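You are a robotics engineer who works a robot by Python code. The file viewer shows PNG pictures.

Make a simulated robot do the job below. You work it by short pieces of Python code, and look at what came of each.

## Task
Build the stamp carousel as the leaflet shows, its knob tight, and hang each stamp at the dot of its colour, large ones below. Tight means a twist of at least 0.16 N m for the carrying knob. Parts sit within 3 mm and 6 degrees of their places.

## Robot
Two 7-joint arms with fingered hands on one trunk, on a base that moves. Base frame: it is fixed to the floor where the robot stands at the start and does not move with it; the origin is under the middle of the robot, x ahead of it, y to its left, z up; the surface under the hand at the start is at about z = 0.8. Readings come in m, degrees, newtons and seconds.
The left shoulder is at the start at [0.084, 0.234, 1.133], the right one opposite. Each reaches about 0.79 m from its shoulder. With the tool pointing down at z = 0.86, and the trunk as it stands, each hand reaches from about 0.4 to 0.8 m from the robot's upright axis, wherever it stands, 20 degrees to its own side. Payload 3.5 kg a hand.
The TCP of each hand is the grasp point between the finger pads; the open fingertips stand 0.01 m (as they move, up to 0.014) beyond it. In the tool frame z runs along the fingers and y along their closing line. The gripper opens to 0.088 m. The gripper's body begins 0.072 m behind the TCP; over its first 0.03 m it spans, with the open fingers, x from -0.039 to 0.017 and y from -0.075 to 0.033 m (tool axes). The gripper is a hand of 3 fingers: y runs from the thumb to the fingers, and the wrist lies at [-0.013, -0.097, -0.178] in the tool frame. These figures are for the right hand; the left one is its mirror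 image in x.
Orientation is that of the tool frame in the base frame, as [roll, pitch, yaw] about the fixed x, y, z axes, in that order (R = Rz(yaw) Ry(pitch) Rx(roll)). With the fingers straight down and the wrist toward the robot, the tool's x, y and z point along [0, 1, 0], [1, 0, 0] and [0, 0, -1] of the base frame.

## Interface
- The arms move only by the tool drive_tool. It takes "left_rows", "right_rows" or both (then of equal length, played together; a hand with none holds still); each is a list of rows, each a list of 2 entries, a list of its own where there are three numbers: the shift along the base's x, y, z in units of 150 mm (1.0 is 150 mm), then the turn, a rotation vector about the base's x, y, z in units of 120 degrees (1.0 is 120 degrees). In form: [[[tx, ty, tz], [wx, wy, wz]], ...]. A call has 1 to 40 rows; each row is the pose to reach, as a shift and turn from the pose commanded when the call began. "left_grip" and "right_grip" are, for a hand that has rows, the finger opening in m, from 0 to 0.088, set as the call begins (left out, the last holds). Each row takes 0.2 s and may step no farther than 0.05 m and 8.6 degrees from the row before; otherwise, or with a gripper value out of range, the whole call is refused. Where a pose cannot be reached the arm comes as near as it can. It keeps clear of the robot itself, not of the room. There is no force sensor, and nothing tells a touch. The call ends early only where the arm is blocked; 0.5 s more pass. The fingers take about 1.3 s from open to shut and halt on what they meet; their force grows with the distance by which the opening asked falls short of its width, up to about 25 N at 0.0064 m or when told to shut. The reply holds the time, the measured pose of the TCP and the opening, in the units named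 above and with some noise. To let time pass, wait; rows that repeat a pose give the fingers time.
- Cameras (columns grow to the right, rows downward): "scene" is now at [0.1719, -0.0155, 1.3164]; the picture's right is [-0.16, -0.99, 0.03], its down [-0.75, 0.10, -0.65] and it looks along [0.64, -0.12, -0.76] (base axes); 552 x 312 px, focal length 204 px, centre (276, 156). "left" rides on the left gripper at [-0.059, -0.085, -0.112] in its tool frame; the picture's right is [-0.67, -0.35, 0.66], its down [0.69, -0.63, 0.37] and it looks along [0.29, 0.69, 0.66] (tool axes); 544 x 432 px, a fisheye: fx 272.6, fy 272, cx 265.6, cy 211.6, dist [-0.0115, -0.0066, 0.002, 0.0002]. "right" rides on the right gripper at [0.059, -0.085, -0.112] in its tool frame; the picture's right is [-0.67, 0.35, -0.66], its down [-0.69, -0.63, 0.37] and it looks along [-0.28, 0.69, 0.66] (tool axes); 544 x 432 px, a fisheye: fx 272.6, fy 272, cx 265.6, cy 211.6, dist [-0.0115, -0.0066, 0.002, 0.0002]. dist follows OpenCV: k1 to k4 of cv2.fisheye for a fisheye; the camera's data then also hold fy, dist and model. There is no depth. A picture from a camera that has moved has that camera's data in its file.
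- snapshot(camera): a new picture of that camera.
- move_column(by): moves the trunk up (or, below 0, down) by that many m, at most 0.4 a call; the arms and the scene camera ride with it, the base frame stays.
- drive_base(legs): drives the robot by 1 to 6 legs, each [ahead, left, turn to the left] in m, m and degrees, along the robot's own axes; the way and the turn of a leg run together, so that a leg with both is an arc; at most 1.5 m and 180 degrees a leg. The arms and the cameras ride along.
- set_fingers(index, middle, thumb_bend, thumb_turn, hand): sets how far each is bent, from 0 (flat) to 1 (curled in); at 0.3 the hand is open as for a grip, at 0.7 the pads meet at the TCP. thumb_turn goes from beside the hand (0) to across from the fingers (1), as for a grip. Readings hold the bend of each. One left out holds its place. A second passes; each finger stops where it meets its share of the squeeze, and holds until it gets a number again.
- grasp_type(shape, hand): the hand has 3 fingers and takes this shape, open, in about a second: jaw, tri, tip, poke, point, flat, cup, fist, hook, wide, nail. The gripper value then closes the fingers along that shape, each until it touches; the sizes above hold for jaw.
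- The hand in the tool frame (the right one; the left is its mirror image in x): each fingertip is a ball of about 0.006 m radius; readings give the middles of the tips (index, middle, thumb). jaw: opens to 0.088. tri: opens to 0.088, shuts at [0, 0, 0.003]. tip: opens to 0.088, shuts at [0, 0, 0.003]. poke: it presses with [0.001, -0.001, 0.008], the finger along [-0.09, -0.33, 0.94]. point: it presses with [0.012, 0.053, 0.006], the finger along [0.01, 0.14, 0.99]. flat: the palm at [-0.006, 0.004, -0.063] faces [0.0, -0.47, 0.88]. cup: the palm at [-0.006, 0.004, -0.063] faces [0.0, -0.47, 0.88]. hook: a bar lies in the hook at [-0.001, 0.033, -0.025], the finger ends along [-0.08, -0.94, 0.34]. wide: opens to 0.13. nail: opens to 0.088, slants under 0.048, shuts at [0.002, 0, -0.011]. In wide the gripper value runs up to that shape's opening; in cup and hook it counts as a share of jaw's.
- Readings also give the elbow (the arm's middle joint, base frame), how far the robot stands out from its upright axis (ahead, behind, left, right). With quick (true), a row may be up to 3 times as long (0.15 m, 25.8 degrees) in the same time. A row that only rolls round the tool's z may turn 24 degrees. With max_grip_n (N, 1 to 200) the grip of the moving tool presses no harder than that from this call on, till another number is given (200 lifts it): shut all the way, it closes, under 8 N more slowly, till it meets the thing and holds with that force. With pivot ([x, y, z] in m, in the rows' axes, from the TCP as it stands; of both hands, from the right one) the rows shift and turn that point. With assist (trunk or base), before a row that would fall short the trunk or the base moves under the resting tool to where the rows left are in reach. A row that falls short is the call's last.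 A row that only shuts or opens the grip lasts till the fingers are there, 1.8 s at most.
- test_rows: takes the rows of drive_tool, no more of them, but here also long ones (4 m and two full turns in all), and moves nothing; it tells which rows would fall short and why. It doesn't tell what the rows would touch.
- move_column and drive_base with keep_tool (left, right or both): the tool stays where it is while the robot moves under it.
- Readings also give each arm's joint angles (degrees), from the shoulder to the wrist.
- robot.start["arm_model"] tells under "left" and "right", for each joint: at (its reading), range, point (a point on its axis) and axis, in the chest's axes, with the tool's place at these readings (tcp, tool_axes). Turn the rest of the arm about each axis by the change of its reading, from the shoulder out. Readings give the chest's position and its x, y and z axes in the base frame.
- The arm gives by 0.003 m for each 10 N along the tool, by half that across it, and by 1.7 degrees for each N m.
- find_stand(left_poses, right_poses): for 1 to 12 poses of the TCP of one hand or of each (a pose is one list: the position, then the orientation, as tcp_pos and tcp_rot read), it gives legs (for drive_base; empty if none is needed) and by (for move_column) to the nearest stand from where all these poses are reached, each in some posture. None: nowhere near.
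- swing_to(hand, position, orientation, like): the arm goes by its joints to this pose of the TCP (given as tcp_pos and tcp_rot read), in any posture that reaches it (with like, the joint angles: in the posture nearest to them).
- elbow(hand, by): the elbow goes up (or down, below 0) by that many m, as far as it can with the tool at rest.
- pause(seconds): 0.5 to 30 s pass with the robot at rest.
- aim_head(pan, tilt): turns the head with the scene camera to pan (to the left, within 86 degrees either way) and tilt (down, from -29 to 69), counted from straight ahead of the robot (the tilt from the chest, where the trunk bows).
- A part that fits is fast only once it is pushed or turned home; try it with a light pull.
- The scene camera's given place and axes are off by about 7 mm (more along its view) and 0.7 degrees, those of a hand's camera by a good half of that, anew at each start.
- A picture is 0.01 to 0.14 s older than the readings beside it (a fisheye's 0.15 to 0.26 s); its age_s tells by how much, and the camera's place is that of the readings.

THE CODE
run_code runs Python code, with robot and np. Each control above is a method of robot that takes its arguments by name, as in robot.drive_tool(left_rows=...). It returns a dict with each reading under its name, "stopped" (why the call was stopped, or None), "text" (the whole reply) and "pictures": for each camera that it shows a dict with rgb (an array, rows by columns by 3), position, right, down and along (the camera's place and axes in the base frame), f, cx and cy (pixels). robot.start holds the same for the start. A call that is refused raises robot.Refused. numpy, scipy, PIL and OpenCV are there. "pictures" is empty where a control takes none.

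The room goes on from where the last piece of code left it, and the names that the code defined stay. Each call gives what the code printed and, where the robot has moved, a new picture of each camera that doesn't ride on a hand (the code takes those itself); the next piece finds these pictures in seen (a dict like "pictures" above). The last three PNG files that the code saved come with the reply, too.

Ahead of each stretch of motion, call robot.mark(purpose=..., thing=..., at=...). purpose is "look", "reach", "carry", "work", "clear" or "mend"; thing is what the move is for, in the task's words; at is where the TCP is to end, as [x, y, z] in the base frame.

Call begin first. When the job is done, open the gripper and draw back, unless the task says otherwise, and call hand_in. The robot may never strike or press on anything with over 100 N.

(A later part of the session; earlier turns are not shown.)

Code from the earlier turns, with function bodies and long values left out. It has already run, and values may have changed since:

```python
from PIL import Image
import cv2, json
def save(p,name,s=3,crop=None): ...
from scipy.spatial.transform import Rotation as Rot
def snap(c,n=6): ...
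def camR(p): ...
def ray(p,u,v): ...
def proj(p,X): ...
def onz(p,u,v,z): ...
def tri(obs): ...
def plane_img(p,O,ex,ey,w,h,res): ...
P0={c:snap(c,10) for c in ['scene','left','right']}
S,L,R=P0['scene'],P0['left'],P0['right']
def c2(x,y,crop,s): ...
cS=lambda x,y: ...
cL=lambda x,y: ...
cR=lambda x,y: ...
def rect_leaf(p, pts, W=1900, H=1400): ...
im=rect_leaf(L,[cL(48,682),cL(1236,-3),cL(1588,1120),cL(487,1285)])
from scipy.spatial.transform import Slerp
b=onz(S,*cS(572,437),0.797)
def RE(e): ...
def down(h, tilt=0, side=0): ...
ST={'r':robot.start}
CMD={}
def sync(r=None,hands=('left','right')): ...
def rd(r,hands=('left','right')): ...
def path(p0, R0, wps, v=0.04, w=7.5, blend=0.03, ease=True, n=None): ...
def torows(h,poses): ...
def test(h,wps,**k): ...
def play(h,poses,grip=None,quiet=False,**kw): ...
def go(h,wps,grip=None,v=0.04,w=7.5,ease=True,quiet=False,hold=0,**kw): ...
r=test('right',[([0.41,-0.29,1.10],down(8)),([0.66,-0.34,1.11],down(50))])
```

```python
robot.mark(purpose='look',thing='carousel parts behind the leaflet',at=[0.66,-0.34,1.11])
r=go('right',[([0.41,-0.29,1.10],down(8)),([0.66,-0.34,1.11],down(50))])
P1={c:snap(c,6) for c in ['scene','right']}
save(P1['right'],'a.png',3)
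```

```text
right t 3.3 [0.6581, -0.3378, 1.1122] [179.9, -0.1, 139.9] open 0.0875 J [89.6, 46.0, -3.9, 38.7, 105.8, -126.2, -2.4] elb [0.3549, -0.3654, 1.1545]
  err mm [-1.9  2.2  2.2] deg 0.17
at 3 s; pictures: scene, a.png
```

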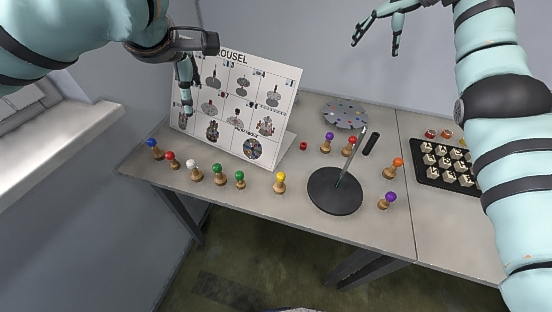

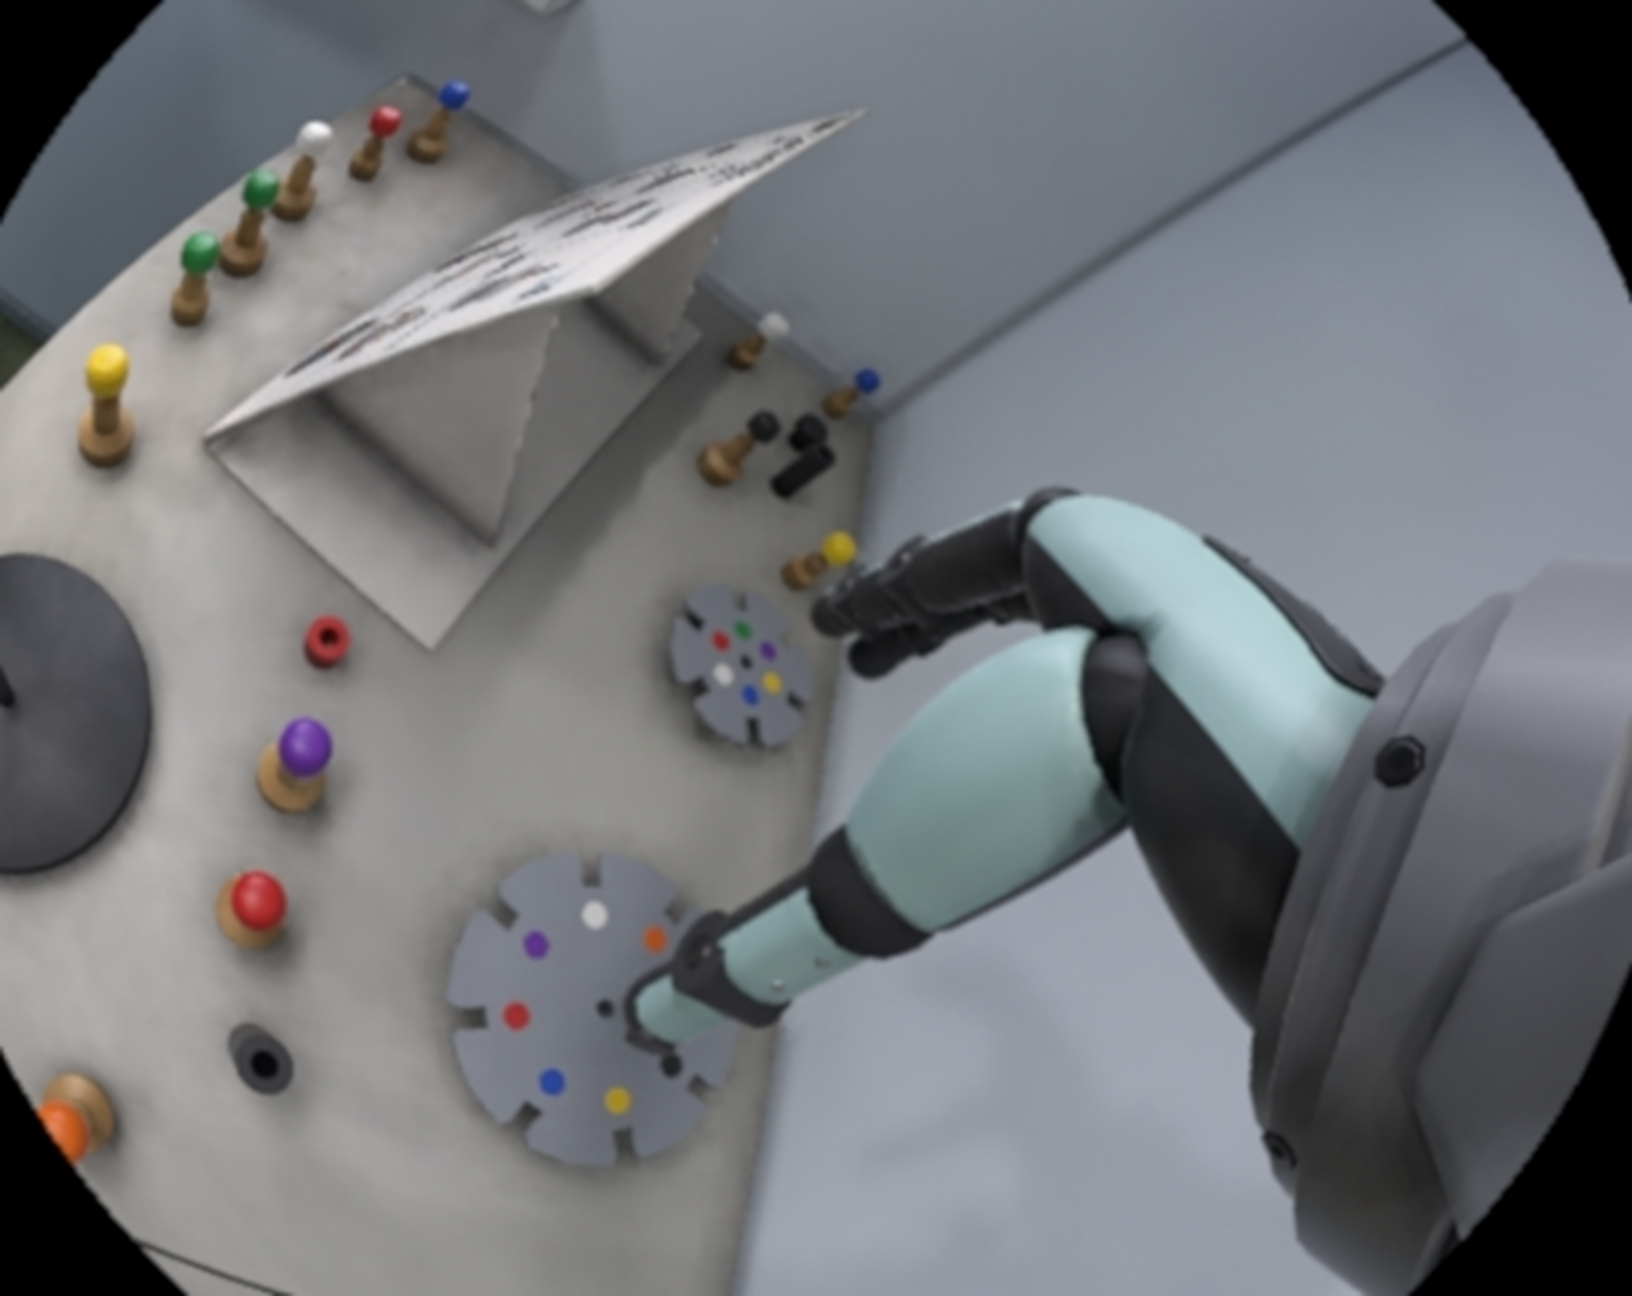

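```python
from scipy.optimize import least_squares
from scipy import ndimage as ndi
def blob(p,u,v,rad=9,thr=0.5):
    im=cv2.cvtColor(p['rgb'],cv2.COLOR_RGB2LAB).astype(float); k=4
    x0,y0=int(round(u))-rad,int(round(v))-rad
    pad=cv2.copyMakeBorder(im,40,40,40,40,cv2.BORDER_REPLICATE)
    w=pad[y0+40:y0+41+2*rad,x0+40:x0+41+2*rad]
    w=cv2.resize(w,None,fx=k,fy=k,interpolation=cv2.INTER_CUBIC)
    cy,cx=int((v-y0+.5)*k),int((u-x0+.5)*k)
    c=np.median(w[cy-k:cy+k,cx-k:cx+k].reshape(-1,3),0)
    bg=np.median(np.r_[w[0],w[-1],w[:,0],w[:,-1]],0)
    W=np.array([0.25,1,1]) if np.hypot(*(c-bg)[1:])>15 else np.array([1,1,1])
    d=(c-bg)*W; s=((w-bg)*W)@d/(d@d)
    off=np.linalg.norm((w-bg)*W-s[...,None]*d,axis=-1)/np.linalg.norm(d)
    m=(s>thr)&(off<0.45); lab,n=ndi.label(m); l=lab[cy,cx]
    if l==0: return np.array([u,v,0])
    m=ndi.binary_fill_holes(lab==l); yy,xx=np.nonzero(m)
    return np.array([x0+(xx.mean()+.5)/k-.5,y0+(yy.mean()+.5)/k-.5,np.sqrt(m.sum()/np.pi)/k])
V={'S0':('scene',S),'L0':('left',L),'R0':('right',R),'R1':('right',P1['right']),'S1':('scene',P1['scene'])}
OBS=[]
def add(view,name,u,v,rad=None,sig=0.5):
    if rad: 
        b=blob(V[view][1],u,v,rad); 
        if np.hypot(b[0]-u,b[1]-v)>1.2 or b[2]==0: print('moved',view,name,np.round(b-[u,v,0],1))
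        u,v=b[:2]
    OBS.append((view,name,u,v,sig))
t3=lambda x,y:c2(x,y,(0,0),3); t2=lambda x,y:c2(x,y,(0,0),2)
for n,xy in dict(Dw=(594,914),Do=(655,939),Dp=(536,944),Dr=(516,1015),Db=(551,1082),Dy=(617,1100),Dk=(671,1065),Dc=(605,1008)).items(): add('R1',n,*t3(*xy),7,0.3)
for n,xy in dict(dg=(743,630),dr=(721,641),dw=(723,674),db=(750,695),dy=(771,683),dp=(768,651),dc=(746,662)).items(): add('R1',n,*t3(*xy),5,0.3)
for n,xy in dict(Lp=(305,747),Lr=(259,900),Ly=(107,369),sg=(200,253),Lg=(261,189),Lw=(314,137),sr=(385,121),Lb=(454,95),sy=(839,548)).items(): add('R1',n,*t3(*xy),13,0.6)
for n,xy in dict(red=(329,637),slL=(264,1064),lbr=(206,440),lft=(431,651),tbl_fl=(407,73)).items(): add('R1',n,*t3(*xy),None,0.8)
for n,xy in dict(Dw=(371,202),Do=(378,166),Dp=(412,237),Dr=(476,250),Db=(523,233),Dy=(526,195),Dk=(485,161),Dc=(450,198),Dg=(424,149)).items(): add('S0',n,*cS(*xy),4,0.3)
for n,xy in dict(Lp=cS(357,337),Lr=cS(494,358),Ly=cS(62,577),sg=t3(718,524),Lg=t3(651,503),Lw=t3(572,490),sr=t3(509,466),Lb=t3(455,426),sp=cS(723,696)).items(): add('S0',n,*xy,8,0.5)
for n,xy in dict(red=cS(201,383),slL=cS(636,322),lbr=t3(817,514),lft=cS(163,327),ltr=t3(909,208),pf=cS(396,646),pt=cS(570,281),tbl_fl=t3(338,514)).items(): add('S0',n,*xy,None,0.8)
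for n,xy in dict(Dw=(1487,258),Do=(1439,212),Dp=(1576,268),Dy=(1602,141),Dk=(1521,133),Dc=(1547,196),Dg=(1455,161)).items(): add('L0',n,*cL(*xy),6,0.3)
for n,xy in dict(Dr=(979,95),Db=(982,73)).items(): add('L0',n,*t2(*xy),6,0.3)
for n,xy in dict(Lp=(1015,178),Ly=(1032,466),sg=(885,569),Lg=(789,599),Lw=(686,638)).items(): add('L0',n,*t2(*xy),14,0.6)
for n,xy in dict(red=(1597,655),lbr=(1588,1120)).items(): add('L0',n,*cL(*xy),None,0.8)
for n,xy in dict(Dw=(468,596),Do=(508,582),Dp=(462,654),dg=(336,260),dr=(333,284),dw=(358,314),db=(388,317),dy=(389,294),dp=(363,266),dc=(362,289)).items(): add('R0',n,*cR(*xy),5,0.4)
for n,xy in dict(Lp=cR(283,636),Lr=cR(381,794),Ly=t2(168,303),sg=t2(107,194),Lg=t2(99,128),Lw=t2(87,76),sr=t2(99,40),sp=t2(411,707)).items(): add('R0',n,*xy,13,0.6)
for n,xy in dict(red=cR(116,538),lbr=t2(207,295),lft=cR(166,476),ltr=cR(492,46),pf=t2(301,523),pt=cR(397,630),sy=cR(351,130)).items(): add('R0',n,*xy,None,0.8)
CAL={c:np.zeros(6) for c in ['scene','left','right']}
def cor(p,c,x=None,e=None):
    x=CAL[c] if x is None else x
    if e is not None: x=x+e
    Rm=camR(p); q=dict(p); q['position']=p['position']+Rm@x[:3]
    R2=Rm@Rot.from_rotvec(x[3:]).as_matrix(); q['right'],q['down'],q['along']=R2.T
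    return q
PT={}; VE={}
def BA(extra=None,verbose=True,vs=None):
    names=sorted({o[1] for o in OBS if sum(1 for q in OBS if q[1]==o[1])>1})
    obs=[o for o in OBS if o[1] in names]; views=sorted({o[0] for o in obs})
    X0=[PT[n] if n in PT else tri([(cor(V[o[0]][1],V[o[0]][0]),o[2],o[3]) for o in obs if o[1]==n])[0] for n in names]
    cams=['scene','left','right']
    x0=np.r_[np.concatenate([CAL[c] for c in cams]),np.concatenate([VE.get(v,np.zeros(6)) for v in views]),np.ravel(X0)]
    idx={v:[names.index(o[1]) for o in obs if o[0]==v] for v in views}
    uv={v:np.array([o[2:5] for o in obs if o[0]==v]) for v in views}
    pri=np.r_[[.005,.005,.008],[np.radians(.6)]*3,([.003]*3+[np.radians(.35)]*3)*2]
    pv=np.concatenate([(vs or {}).get(v,[.0004]*3+[np.radians(.06)]*3) for v in views])
    nv=len(views)
    def f(x):
        X=x[18+6*nv:].reshape(-1,3); res=[x[:18]/pri,x[18:18+6*nv]/pv]
        for i,v in enumerate(views):
            c=V[v][0];j=cams.index(c)
            q=cor(V[v][1],c,x[6*j:6*j+6],x[18+6*i:24+6*i])
            res.append(((proj(q,X[idx[v]])-uv[v][:,:2])/uv[v][:,2:]).ravel())
        if extra: res.append(extra(dict(zip(names,X))))
        return np.concatenate(res)
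    s=least_squares(f,x0,loss='soft_l1',x_scale=0.005,max_nfev=40)
    for j,c in enumerate(cams): CAL[c]=s.x[6*j:6*j+6]
    for i,v in enumerate(views): VE[v]=s.x[18+6*i:24+6*i]
    PT.update(dict(zip(names,s.x[18+6*nv:].reshape(-1,3))))
    cov=np.linalg.inv(s.jac.T@s.jac); sd=np.sqrt(np.diag(cov))
    for j,c in enumerate(cams): print(c,CAL[c][:3]*1000,np.degrees(CAL[c][3:]),'sd',np.round(sd[6*j:6*j+3]*1000,1),np.round(np.degrees(sd[6*j+3:6*j+6]),2))
    if verbose:
        for i,n in enumerate(names): print(n,PT[n],np.round(sd[18+6*nv+3*i:21+6*nv+3*i]*1000,1))
    for o in obs:
        e=proj(cv(o[0]),PT[o[1]])-o[2:4]
        if np.linalg.norm(e)>2.5*o[4]: print('res',o[:2],e)
def cv(v): return cor(V[v][1],V[v][0],None,VE.get(v))
def ex(X):
    r=[]
    for grp in (['Dw','Do','Dp','Dr','Db','Dy','Dk','Dc','Dg'],['dg','dr','dw','db','dy','dp','dc'],['Lp','Lr','Ly','Lg','Lw','Lb'],['sg','sr','sp','sy'],['lbr','lft']):
        z=np.array([X[n][2] for n in grp if n in X]); r+=list((z-z.mean())/0.0004)
    r+=list((X['pf']-X['pt'])[:2]/0.0005)
    return np.array(r)
BA(ex)
```

```text
moved R1 Dk [-1.3 -2.3  4.7]
moved R1 Lw [ 0.3 -1.5  4.7]
moved L0 Lw [-1.6  1.   7.6]
moved R0 Lw [-1.3 -2.1  5.7]
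scene [1.1688 1.9629 0.8513] [-0.6549  0.2718 -0.7371] sd [2.7 2.9 4.1] [0.24 0.23 0.24]
left [ 0.3015 -0.4831  3.065 ] [-0.2727 -0.1274 -0.0386] sd [2.2 1.9 2.8] [0.26 0.26 0.23]
right [-0.0234 -0.2984 -7.9616] [-0.0353 -0.1159  0.3207] sd [2.1 2.4 3. ] [0.2  0.18 0.21]
Db [ 0.7268 -0.4329  0.8212] [2.4 3.4 4.2]
Dc [ 0.7656 -0.3973  0.8213] [2.5 3.2 4.2]
Dg [ 0.8178 -0.3993  0.8213] [2.8 3.4 4.2]
Dk [ 0.7992 -0.4325  0.8216] [2.8 3.6 4.2]
Do [ 0.8042 -0.3616  0.8213] [2.6 3.  4.2]
Dp [ 0.7299 -0.3585  0.8213] [2.2 2.9 4.2]
Dr [ 0.7129 -0.3951  0.8213] [2.2 3.1 4.2]
Dw [ 0.7676 -0.3446  0.8213] [2.3 2.8 4.2]
Dy [ 0.7633 -0.45    0.8213] [2.6 3.6 4.2]
Lb [0.6379 0.2697 0.8664] [2.4 3.2 3.7]
Lg [0.5197 0.0767 0.8663] [1.5 1.6 3.7]
Lp [ 0.6045 -0.2694  0.8664] [1.7 2.2 3.7]
Lr [ 0.5805 -0.3377  0.8664] [1.9 2.6 3.7]
Lw [0.5423 0.1498 0.8666] [1.7 2.2 3.7]
Ly [ 0.4705 -0.0893  0.8664] [1.5 1.2 3.7]
db [ 0.9057 -0.2054  0.8213] [3.2 2.4 4.4]
dc [ 0.9069 -0.1809  0.8213] [3.2 2.4 4.4]
dg [ 0.9086 -0.1562  0.8213] [3.2 2.3 4.4]
dp [ 0.9289 -0.1698  0.8213] [3.4 2.4 4.4]
dr [ 0.8869 -0.1673  0.8213] [3.  2.3 4.4]
dw [ 0.8852 -0.1918  0.8213] [3.1 2.3 4.4]
dy [ 0.9277 -0.1942  0.8213] [3.4 2.5 4.4]
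lbr [ 0.5339 -0.0782  0.803 ] [1.8 1.6 4.4]
lft [ 0.6871 -0.1902  0.8029] [2.2 2.  4.4]
ltr [ 0.6482 -0.1655  1.0664] [5.7 1.8 3.7]
pf [ 0.4507 -0.2509  0.813 ] [3.8 2.4 9.5]
pt [ 0.4507 -0.251   1.0444] [3.8 2.4 4.2]
red [ 0.6229 -0.1962  0.8189] [1.8 1.8 4.3]
sg [0.4967 0.0194 0.8535] [1.5 1.4 3.9]
slL [ 0.5747 -0.4039  0.8907] [2.2 3.1 4.8]
sp [ 0.3821 -0.3664  0.8535] [2.6 3.2 4. ]
sr [0.5904 0.2141 0.8534] [2.2 3.  4. ]
sy [ 0.991  -0.09    0.8535] [4.5 3.1 4. ]
tbl_fl [0.5983 0.3983 0.7977] [4.1 6.2 6.5]
at 3 s; pictures: none, as the robot has not moved
```

```python
OBS[:]=[o for o in OBS if not (o[1]=='Lw' and o[0]!='S0') and not(o[:2]==('R1','Dk'))]
add('R1','Lw',*t3(314,136),None,0.8); add('L0','Lw',*t2(686,638),None,0.8); add('R0','Lw',*t2(87,76),None,0.8); add('R1','Dk',*t3(671,1065),None,0.5)
BA(ex,False)
q=cv('R1'); ZT=0.8
for n,xy,z in [('Lk ball',(763,426),PT['Lp'][2]),('Lk foot',(719,463),ZT+.01),('sw',(774,325),PT['sg'][2]),('sb',(867,381),PT['sg'][2]),('sy',(839,548),PT['sg'][2]),('sleeve foot',(783,487),ZT),('knob',(810,430),ZT+.025),('knob foot',(799,441),ZT),
   ('corner',(877,418),ZT),('back1',(815,860),ZT),('back2',(735,1290),ZT),('left1',(700,285),ZT),('foot back left',(703,330),ZT),('foot back right',(431,651),ZT),('ltl',(868,108),PT['ltr'][2]),('ltr',(597,290),PT['ltr'][2]),('orange',(58,1132),PT['Lp'][2])]:
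    print(n,onz(q,*t3(*xy),z))
for z in (0.85,0.86,0.87): print('sleeve top',onz(q,*t3(824,455),z))
im=plane_img(q,[1.25,0.5,0.8],[0,-1,0],[-1,0,0],1.1,0.85,0.0008)
Image.fromarray(im).save('a.png')
save(P1['right'],'b.png',12,(215,90,305,255))
```

```text
scene [0.98   2.4472 1.3443] [-0.5757  0.3311 -0.7137] sd [2.7 2.9 4.1] [0.24 0.23 0.24]
left [ 0.3631 -0.1834  2.9409] [-0.1769 -0.1388 -0.0582] sd [2.2 1.8 2.8] [0.25 0.27 0.23]
right [ 0.4844 -0.0675 -8.4316] [-0.0171 -0.1314  0.3564] sd [2.1 2.4 2.9] [0.2  0.18 0.21]
Lk ball [ 0.9214 -0.0026  0.8667]
Lk foot [ 0.9212 -0.0026  0.81  ]
sw [0.972  0.1404 0.8543]
sb [1.0887 0.1208 0.8543]
sy [ 0.9921 -0.0889  0.8543]
sleeve foot [0.9996 0.0012 0.8   ]
knob [1.0226 0.0555 0.825 ]
knob foot [1.0327 0.0622 0.8   ]
corner [1.1656 0.1385 0.8   ]
back1 [ 0.9599 -0.3206  0.8   ]
back2 [ 0.8263 -0.6012  0.8   ]
left1 [0.9389 0.2268 0.8   ]
foot back left [0.9343 0.1613 0.8   ]
foot back right [ 0.6884 -0.1893  0.8   ]
ltl [0.8912 0.1684 1.0671]
ltr [ 0.654  -0.1692  1.0671]
orange [ 0.4788 -0.4372  0.8667]
sleeve top [1.0043 0.0063 0.85  ]
sleeve top [ 0.9924 -0.0036  0.86  ]
sleeve top [ 0.9805 -0.0135  0.87  ]
at 3 s; pictures: a.png, b.png
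```

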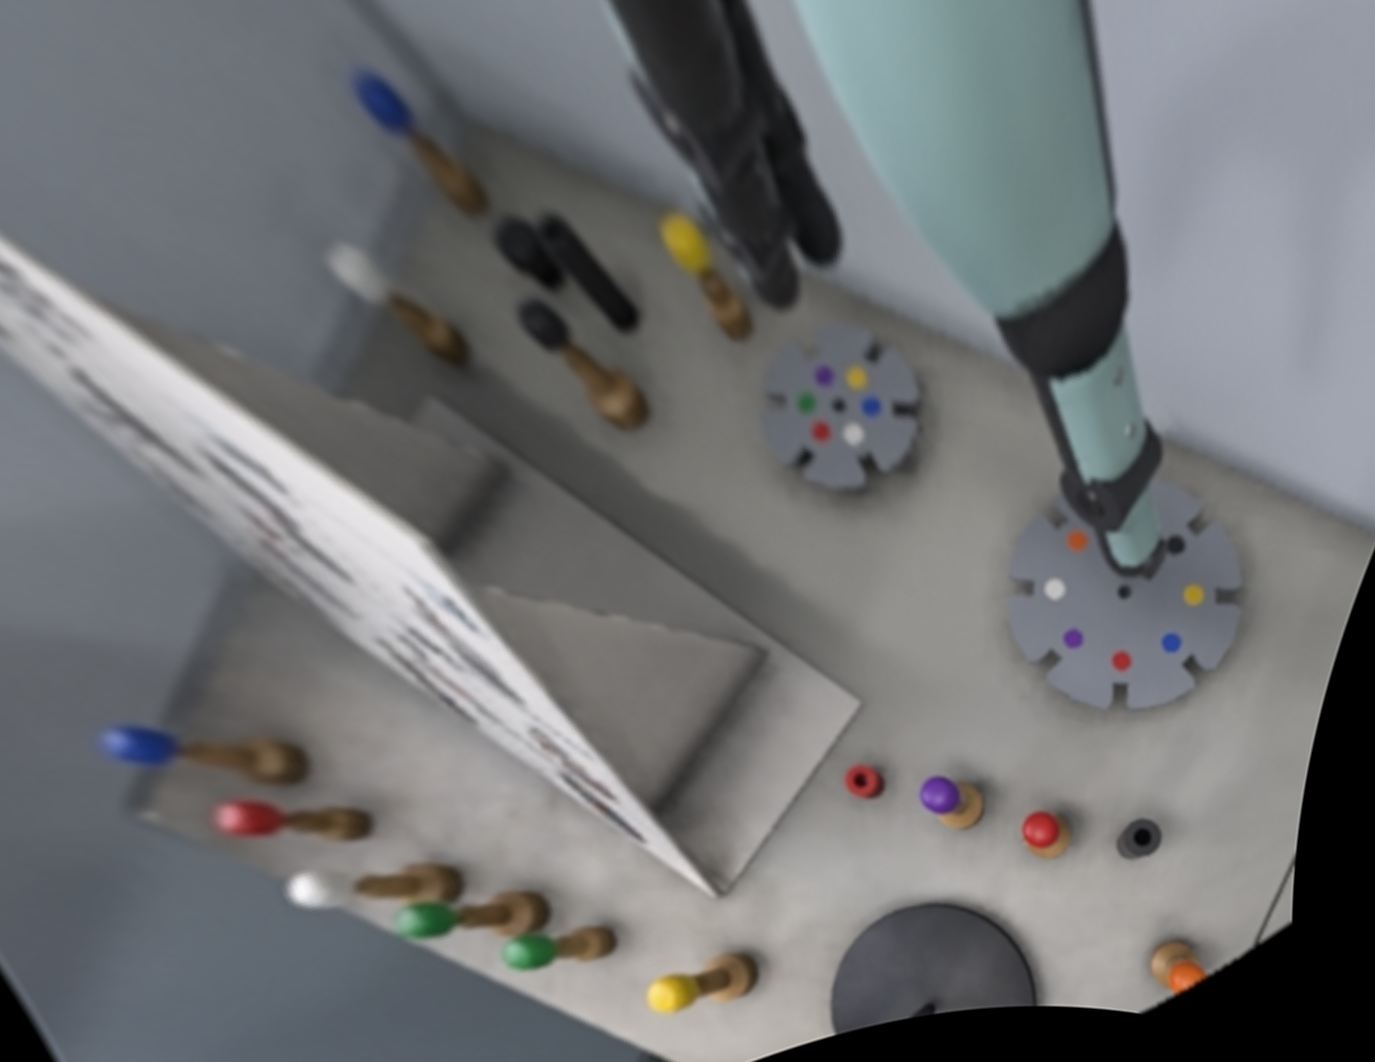

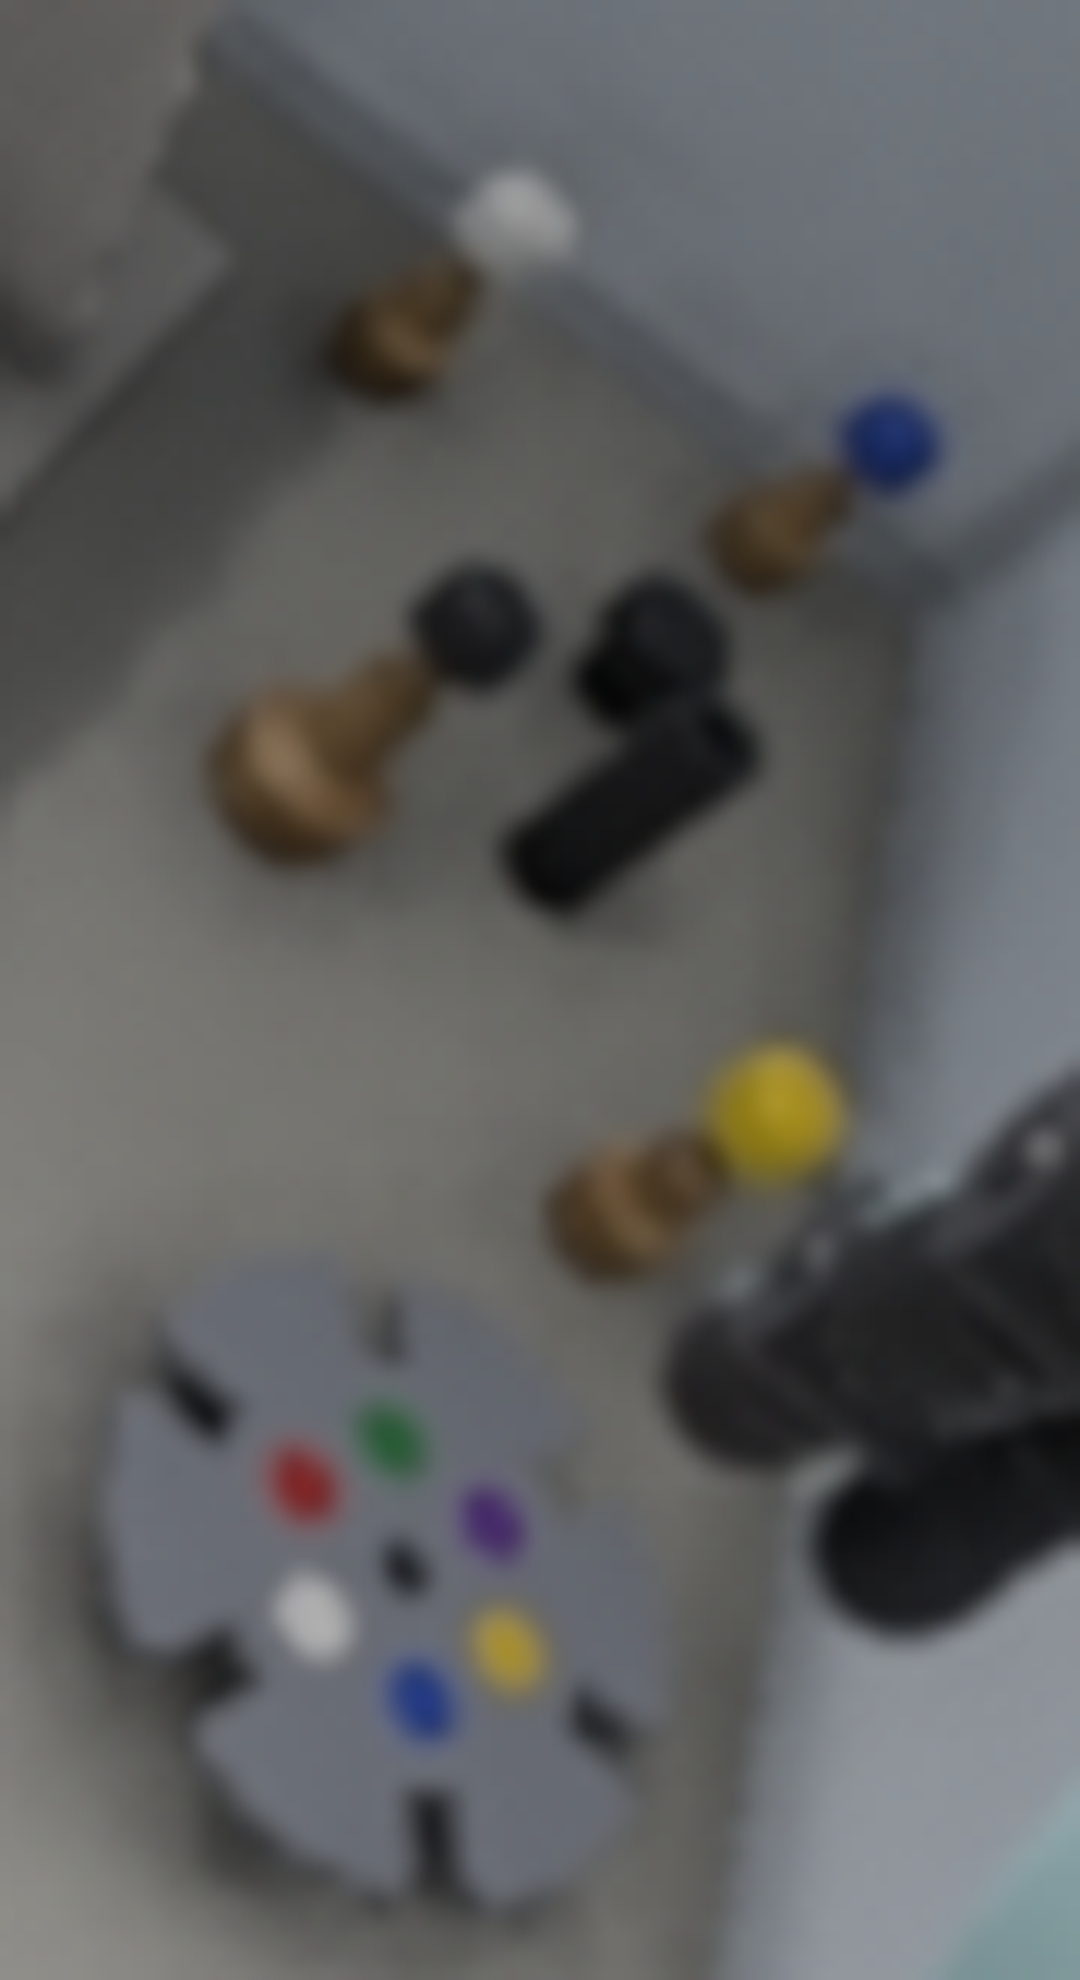

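```python
def pose(p,Rq): return list(map(float,p))+list(map(float,Rq.as_euler('xyz',degrees=True)))
for h in ['left','right']:
    for hd,tl in [(0,0),(30,0),(60,0),(-25,0),(0,20)]:
        r=robot.find_stand(**{h+'_poses':[pose([1.005,0.007,0.85],down(hd,tl))]})
        print(h,hd,tl,r['text'][:300].replace('\n',' | '))
print(ST['r']['text'])
AM=robot.start['arm_model']
for h in AM:
    pts=np.array(AM[h]['point']);ax=np.array(AM[h]['axis'])
    print(h,np.linalg.norm(np.diff(pts,axis=0),axis=1),np.degrees(np.arccos((ax[1:]*ax[:-1]).sum(1))))
```

```text
left 0 0 legs: [[0.3, 0.0, 0.0], [0.0, 0.0, -15.0]] | by: -0.1
left 30 0 legs: [[0.3, 0.0, 0.0], [0.0, 0.0, -30.0]] | by: -0.1
left 60 0 legs: [[0.3, 0.0, 0.0], [0.0, 0.0, -30.0]] | by: -0.1
left -25 0 legs: [[0.3, 0.0, 0.0], [0.0, 0.0, -15.0]] | by: -0.1
left 0 20 legs: [[0.3, 0.0, 0.0]] | by: -0.1
right 0 0 legs: [[0.3, 0.075, 0.0], [0.0, 0.0, 15.0]] | by: -0.1
right 30 0 legs: [[0.3, 0.075, 0.0], [0.0, 0.0, 15.0]] | by: -0.1
right 60 0 legs: [[0.3, 0.075, 0.0], [0.0, 0.0, 15.0]] | by: -0.1
right -25 0 legs: [[0.3, 0.075, 0.0], [0.0, 0.0, 15.0]] | by: -0.1
right 0 20 legs: [[0.3, 0.075, 0.0]] | by: -0.1
t: 3.3
left_tcp_pos: [0.5224, 0.0836, 1.0901]
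left_tcp_rot: [-179.8, -0.2, 90.0]
left_opening: 0.0878
left_shape: jaw
left_bend: [0.3, 0.3, 0.3, 0.97]
left_fingertips: [[-0.0051, 0.0489, 0.0025], [0.0087, 0.0502, 0.003], [-0.0002, -0.05, 0.0011]]
left_joint angles: [94.2, 48.7, -48.9, 108.6, 109.7, -128.2, 117.3]
left_elbow: [0.3565, 0.3548, 1.1637]
right_tcp_pos: [0.6581, -0.3378, 1.1122]
right_tcp_rot: [179.9, -0.1, 139.9]
right_opening: 0.0875
right_shape: jaw
right_bend: [0.3, 0.3, 0.3, 0.97]
right_fingertips: [[0.0052, 0.0493, 0.002], [-0.0091, 0.05, 0.0028], [-0.001, -0.0504, 0.0013]]
right_joint angles: [89.6, 46.0, -3.9, 38.7, 105.8, -126.2, -2.4]
right_elbow: [0.3549, -0.3654, 1.1545]
right joints allow a turn about the tool's z of: [140.0, 0.0]
trunk travel left (down, up): [-0.2, 0.255]
robot x, y, heading: [0.0008, 0.0005, -0.4]
stands out: [0.713, 0.23, 0.422, 0.482]
chest position: [0.0257, -0.0012, 1.1217]
chest axes: [[0.9846, 0.0002, -0.1747], [0.0, 1.0, 0.0008], [0.1747, -0.0008, 0.9846]]
head pan, tilt: [-9.1, 39.4]
left [0.0674 0.0903 0.2128 0.0959 0.1944 0.055 ] [89.9978 90.0012 89.9982 90.002  59.9855 59.9886]
right [0.0674 0.0904 0.2127 0.0959 0.1944 0.055 ] [90.0011 90.0001 90.     89.9992 59.9919 59.9829]
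at 3 s; pictures: scene
```

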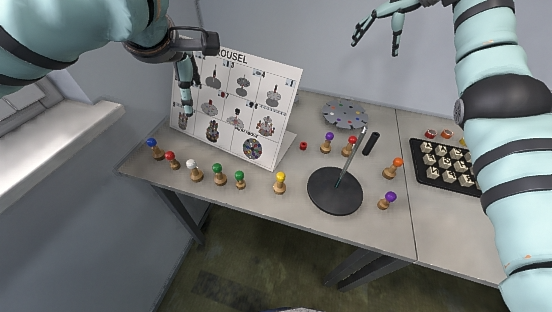

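```python
robot.mark(purpose='look',thing='room between robot and table',at=list(map(float,CMD['right'][0])))
r=robot.aim_head(pan=0,tilt=69); ST['r']=r
Sd=snap('scene',6); save(Sd,'a.png',3)
print({k:v for k,v in Sd.items() if k!='rgb'})
```

```text
{'position': array([ 0.1351, -0.0008,  1.2832]), 'right': array([ 0.0001, -1.    , -0.0006]), 'down': array([-0.9809,  0.0001, -0.1943]), 'along': array([ 0.1943,  0.0007, -0.9809]), 'f': 203.9, 'cx': 276.0, 'cy': 156.0, 'age_s': 0.04}
at 5 s; pictures: scene, a.png
```

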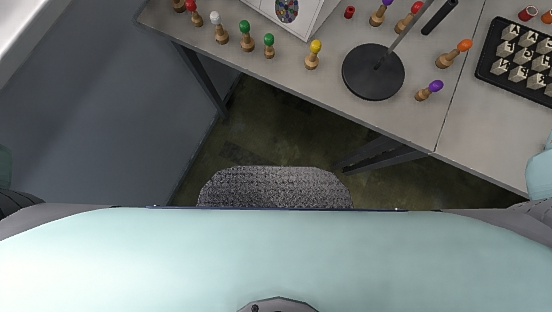

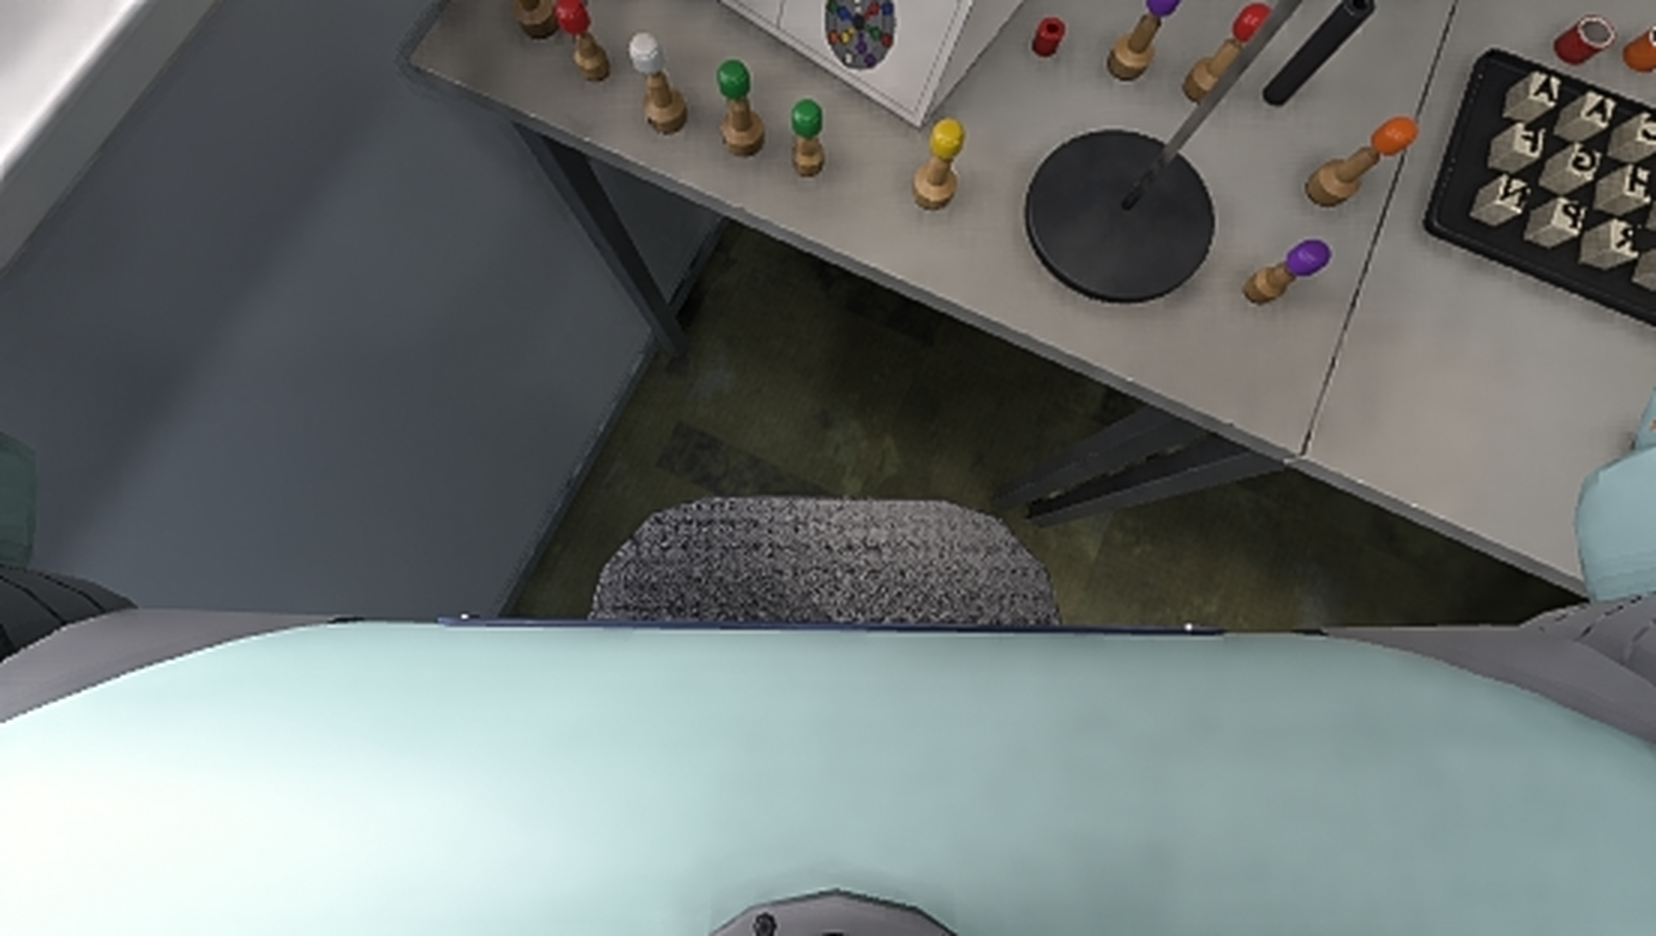

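```python
V['Sd']=('scene',Sd)
def test1(h,p,Rq,n=8):
    poses=path(*CMD[h],[(p,Rq)],ease=False,n=n)
    r=robot.test_rows(**{h+'_rows':torows(h,poses)}); return r
for z in (0.86,1.05):
  for x in np.arange(0.72,1.06,0.04):
    r=test1('right',[x,-0.234,z],down(0))
    print(z,round(x,2),r['text'].replace('\n',' | ')[:420])
```

```text
0.86 0.72 every row is in reach | right fingertips at the last pose, as now bent (base frame): [[0.769, -0.227, 0.86], [0.77, -0.241, 0.859], [0.67, -0.232, 0.861]]
0.86 0.76 every row is in reach | right fingertips at the last pose, as now bent (base frame): [[0.809, -0.227, 0.86], [0.81, -0.241, 0.859], [0.71, -0.232, 0.861]]
0.86 0.8 right hand would fall short: row 7, 8 (row 7: the arm is stretched; short by 0.036 m and 6.0 degrees; the last pose is in reach with the trunk moved by -0.2 m; with assist the robot looks for a place from which the rows are in reach) | right fingertips at the last pose, as now bent (base frame): [[0.849, -0.227, 0.86], [0.85, -0.241, 0.859], [0.75, -0.232, 0.861]]
0.86 0.84 right hand would fall short: row 5, 6, 7, 8 (row 5: the arm is stretched; short by 0.039 m and 6.0 degrees; the last pose is in reach with the trunk moved by -0.15 m; with assist the robot looks for a place from which the rows are in reach) | right fingertips at the last pose, as now bent (base frame): [[0.889, -0.227, 0.86], [0.89, -0.241, 0.859], [0.79, -0.232, 0.861]]
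0.86 0.88 right hand would fall short: row 3, 4, 5, 6, 7, 8 (row 3: the arm is stretched; short by 0.021 m and 3.0 degrees; no clear posture reaches the last pose from here; it does with the base 0.1 m ahead and 0.0 to the left and the trunk moved by -0.15; with assist the robot looks for a place from which the rows are in reach) | right fingertips at the last pose, as now bent (base frame): [[0.929, -0.227, 0.86], [0.93, -0.2
0.86 0.92 right hand would fall short: row 2, 3, 4, 5, 6, 7, 8 (row 2: the arm is stretched; short by 0.013 m and 1.0 degrees; no clear posture reaches the last pose from here; it does with the base 0.2 m ahead and 0.0 to the left; with assist the robot looks for a place from which the rows are in reach) | right fingertips at the last pose, as now bent (base frame): [[0.969, -0.227, 0.86], [0.97, -0.241, 0.859], [0.87, -0.232,
0.86 0.96 right hand would fall short: row 2, 3, 4, 5, 6, 7, 8 (row 2: the arm is stretched; short by 0.04 m and 5.0 degrees; no clear posture reaches the last pose from here; it does with the base 0.2 m ahead and 0.0 to the left and the trunk moved by -0.15; with assist the robot looks for a place from which the rows are in reach) | right fingertips at the last pose, as now bent (base frame): [[1.009, -0.227, 0.86], [1.01, -0
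0.86 1.0 right hand would fall short: row 1, 2, 3, 4, 5, 6, 7, 8 (row 1: the arm is stretched; short by 0.003 m and 0.0 degrees; no clear posture reaches the last pose from here; it does with the base 0.3 m ahead and 0.0 to the left; with assist the robot looks for a place from which the rows are in reach) | right fingertips at the last pose, as now bent (base frame): [[1.049, -0.227, 0.86], [1.05, -0.241, 0.859], [0.95, -0.2
0.86 1.04 right hand would fall short: row 1, 2, 3, 4, 5, 6, 7, 8 (row 1: the arm is stretched; short by 0.016 m and 2.0 degrees; no clear posture reaches the last pose from here; it does with the base 0.3 m ahead and 0.0 to the left and the trunk moved by -0.15; with assist the robot looks for a place from which the rows are in reach) | right fingertips at the last pose, as now bent (base frame): [[1.089, -0.227, 0.86], [1.09
1.05 0.72 every row is in reach | right fingertips at the last pose, as now bent (base frame): [[0.769, -0.227, 1.05], [0.77, -0.241, 1.049], [0.67, -0.232, 1.051]]
1.05 0.76 every row is in reach | right fingertips at the last pose, as now bent (base frame): [[0.809, -0.227, 1.05], [0.81, -0.241, 1.049], [0.71, -0.232, 1.051]]
1.05 0.8 right hand would fall short: row 6, 7, 8 (row 6: the arm is stretched; short by 0.022 m and 5.0 degrees; no clear posture reaches the last pose from here; it does with the base 0.1 m ahead and 0.0 to the left; it does with the tool turned by [0.0, -30.0, 0.0] degrees about the base axes; with assist the robot looks for a place from which the rows are in reach) | right fingertips at the last pose, as now bent (base fr
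1.05 0.84 right hand would fall short: row 3, 4, 5, 6, 7, 8 (row 3: the arm is stretched; short by 0.008 m and 2.0 degrees; no clear posture reaches the last pose from here; it does with the base 0.2 m ahead and 0.0 to the left; with assist the robot looks for a place from which the rows are in reach) | right fingertips at the last pose, as now bent (base frame): [[0.889, -0.227, 1.05], [0.89, -0.241, 1.049], [0.79, -0.232, 1.
1.05 0.88 right hand would fall short: row 2, 3, 4, 5, 6, 7, 8 (row 2: the arm is stretched; short by 0.011 m and 2.0 degrees; no clear posture reaches the last pose from here; it does with the base 0.2 m ahead and 0.0 to the left; with assist the robot looks for a place from which the rows are in reach) | right fingertips at the last pose, as now bent (base frame): [[0.929, -0.227, 1.05], [0.93, -0.241, 1.049], [0.83, -0.232,
1.05 0.92 right hand would fall short: row 2, 3, 4, 5, 6, 7, 8 (row 2: the arm is stretched; short by 0.031 m and 5.0 degrees; no clear posture reaches the last pose from here; it does with the base 0.2 m ahead and 0.0 to the left; with assist the robot looks for a place from which the rows are in reach) | right fingertips at the last pose, as now bent (base frame): [[0.969, -0.227, 1.05], [0.97, -0.241, 1.049], [0.87, -0.232,
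1.05 0.96 right hand would fall short: row 1, 2, 3, 4, 5, 6, 7, 8 (row 1: the arm is stretched; short by 0.004 m and 0.0 degrees; no clear posture reaches the last pose from here; it does with the base 0.3 m ahead and 0.0 to the left; with assist the robot looks for a place from which the rows are in reach) | right fingertips at the last pose, as now bent (base frame): [[1.009, -0.227, 1.05], [1.01, -0.241, 1.049], [0.91, -0.2
1.05 1.0 right hand would fall short: row 1, 2, 3, 4, 5, 6, 7, 8 (row 1: the arm is stretched; short by 0.013 m and 2.0 degrees; no clear posture reaches the last pose from here; it does with the base 0.3 m ahead and 0.0 to the left; with assist the robot looks for a place from which the rows are in reach) | right fingertips at the last pose, as now bent (base frame): [[1.049, -0.227, 1.05], [1.05, -0.241, 1.049], [0.95, -0.2
1.05 1.04 right hand would fall short: row 1, 2, 3, 4, 5, 6, 7, 8 (row 1: the arm is stretched; short by 0.021 m and 3.0 degrees; no clear posture reaches the last pose from here; it does with the base 0.45 m ahead and 0.0 to the left; with assist the robot looks for a place from which the rows are in reach) | right fingertips at the last pose, as now bent (base frame): [[1.089, -0.227, 1.05], [1.09, -0.241, 1.049], [0.99, -0.
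at 5 s; pictures: scene
```

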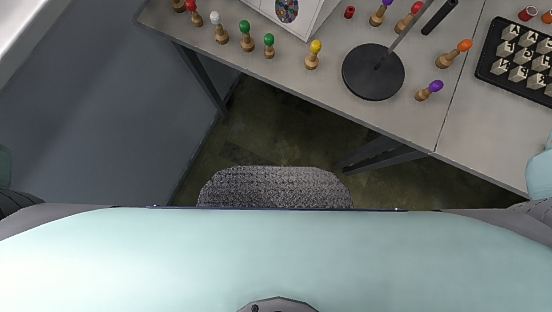

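```python
from PIL import ImageDraw
def rod(a,t):
    K=np.array([[0,-a[2],a[1]],[a[2],0,-a[0]],[-a[1],a[0],0]]); return np.eye(3)+np.sin(t)*K+(1-np.cos(t))*K@K
MD={}
for h in AM:
    ax=np.array(AM[h]['axis']);ax/=np.linalg.norm(ax,axis=1)[:,None]
    u,s_,vt=np.linalg.svd(np.array(AM[h]['tool_axes']).T)
    MD[h]=dict(ax=ax,pt=np.array(AM[h]['point']),q0=np.array(AM[h]['at']),tcp=np.array(AM[h]['tcp']),R=u@vt,rng=np.array(AM[h]['range']))
def chest_of(r):
    u,s_,vt=np.linalg.svd(np.array(r['chest axes']).T); return np.array(r['chest position']),u@vt
def fk(h,q,ch):
    m=MD[h];Rm=ch[1].copy();t=ch[0].copy();pts=[];axs=[]
    for i in range(7):
        pts.append(Rm@m['pt'][i]+t);axs.append(Rm@m['ax'][i])
        Ri=rod(m['ax'][i],np.radians(q[i]-m['q0'][i])); t=t+Rm@(m['pt'][i]-Ri@m['pt'][i]); Rm=Rm@Ri
    return Rm@m['tcp']+t,Rm@m['R'],np.array(pts),np.array(axs)
r=ST['r']
for h in AM:
    p,Rm,pts,axs=fk(h,r[h+'_joint angles'],chest_of(r)); print(h,p,r[h+'_tcp_pos'],pts[3],r[h+'_elbow'])
    print((pts[4:]-p)@Rm,axs[4:]@Rm)
# hand spheres in right tool frame (x,y,z,r)
def handsph(h,op=0.088):
    o=op/2
    s=[(0.005,o+.006,0.002,.007),(-0.009,o+.006,0.002,.007),(0,-o-.006,0.002,.007),
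       (0.007,o*.75+.018,-0.02,.009),(-0.011,o*.75+.018,-0.02,.009),(0,-o*.7-.017,-0.022,.009),
       (0.009,o*.45+.025,-0.042,.010),(-0.013,o*.45+.025,-0.042,.010),(0,-o*.35-.026,-0.045,.012),
       (0.008,0.022,-0.07,.012),(-0.012,0.022,-0.07,.012),(0,-0.032,-0.07,.018),(-0.005,0.002,-0.085,.022),
       (-0.011,-0.02,-0.1,.028),(-0.013,-0.045,-0.115,.038),(-0.013,-0.065,-0.137,.045),(-0.013,-0.097,-0.178,.048),
       (0.062,-0.092,-0.119,.022),(0.035,-0.085,-0.135,.02)]
    s=np.array(s)
    if h=='left': s[:,0]*=-1
    return s
def armsph(h,q,ch,op=0.088):
    p,Rm,pts,axs=fk(h,q,ch); s=handsph(h,op); out=[np.c_[p+s[:,:3]@Rm.T,s[:,3]]]
    for a,b,r0,r1,n in [(pts[1],pts[3],.06,.058,6),(pts[3],pts[5],.055,.047,7)]:
        t=np.linspace(0,1,n)[:,None]; out.append(np.c_[a+(b-a)*t,r0+(r1-r0)*t])
    return np.vstack(out)
def draw_sph(p,sph,name,s=3):
    im=Image.fromarray(p['rgb']).resize((p['rgb'].shape[1]*s,p['rgb'].shape[0]*s),Image.LANCZOS); d=ImageDraw.Draw(im)
    for x in sph:
        c=(x[:3]-p['position'])@camR(p)
        if c[2]<0.03: continue
        dv=x[:3]-p['position'];dv/=np.linalg.norm(dv);a=np.cross(dv,[0.1,0.2,1]);a/=np.linalg.norm(a);b=np.cross(dv,a)
        t=np.linspace(0,2*np.pi,24)[:,None]; uv=(proj(p,x[:3]+x[3]*(np.cos(t)*a+np.sin(t)*b))+.5)*s
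        d.line([tuple(z) for z in uv],fill=(255,0,0))
    im.save(name)
r0=robot.start
draw_sph(cv('S0'),np.vstack([armsph(h,r0[h+'_joint angles'],chest_of(r0)) for h in AM]),'a.png')
nN=np.array([0.907,-0.421,0]);nT=np.array([0.421,0.907,0])
def NT(p): p=np.asarray(p); return np.array([p@nN,p@nT,p[2]])
def XY(N,T,z=0): return N*nN+T*nT+np.array([0,0,z])
q=cv('S0')
for n,xy in dict(sill_wall_end=(303,289),sill_c=(362,310),sill_low=(376,330),sill_edge=(0,588)).items():
    d=ray(q,*t3(*xy)); print(n,[NT(q['position']+d*(T-q['position']@nT)/(d@nT)) for T in (0.616,0.56)])
q=cv('Sd')
for n,xy in dict(leg_l=(675,352),leg_r=(1003,505),leg_r2=(1038,522),wallfoot=(520,590),wallfoot2=(720,225)).items(): print(n,NT(onz(q,*t3(*xy),0)))
for n,xy in dict(e1=(412,62),e2=(1303,456),e3=(1580,580)).items(): print(n,NT(onz(q,*t3(*xy),0.8)))
for n,xy in dict(sill1=(175,0),sill2=(0,205)).items():
    d=ray(q,*t3(*xy)); print(n,[NT(q['position']+d*(T-q['position']@nT)/(d@nT)) for T in (0.616,0.56)])
```

```text
left [0.5193 0.0836 1.0936] [0.5226, 0.0837, 1.09] [0.3601 0.3552 1.1638] [0.3565, 0.3548, 1.1637]
[[ 0.1927 -0.1201 -0.1084]
 [ 0.0127 -0.0969 -0.1779]
 [ 0.0127 -0.0638 -0.134 ]] [[ 0.9262 -0.1197  0.3576]
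 [ 0.3972 -0.9155  0.0636]
 [-0.     -0.6018 -0.7986]]
right [ 0.6553 -0.3381  1.1139] [0.6583, -0.3375, 1.1122] [ 0.3572 -0.3637  1.153 ] [0.3549, -0.3654, 1.1545]
[[ 0.1268 -0.1782 -0.0695]
 [-0.0127 -0.0968 -0.1778]
 [-0.0127 -0.0638 -0.1339]] [[-0.7176  0.4185 -0.5567]
 [-0.8651  0.272   0.4214]
 [-0.      0.6018  0.7986]]
sill_wall_end [array([0.4818, 0.616 , 0.9885]), array([0.4497, 0.56  , 1.0211])]
sill_c [array([0.517, 0.616, 0.943]), array([0.4814, 0.56  , 0.9802])]
sill_low [array([0.518 , 0.616 , 0.9187]), array([0.4823, 0.56  , 0.9583])]
sill_edge [array([0.2034, 0.616 , 0.9387]), array([0.1993, 0.56  , 0.9762])]
leg_l [0.4324 0.5691 0.    ]
leg_r [ 0.4315 -0.2153  0.    ]
leg_r2 [ 0.4301 -0.2956  0.    ]
wallfoot [-0.1587  0.6113  0.    ]
wallfoot2 [0.7492 0.6218 0.    ]
e1 [0.3802 0.5945 0.8   ]
e2 [ 0.3798 -0.2509  0.8   ]
e3 [ 0.3785 -0.477   0.8   ]
sill1 [array([0.2812, 0.616 , 0.9315]), array([0.2652, 0.56  , 0.9664])]
sill2 [array([0.1091, 0.616 , 0.9346]), array([0.1103, 0.56  , 0.9692])]
at 5 s; pictures: a.png
```

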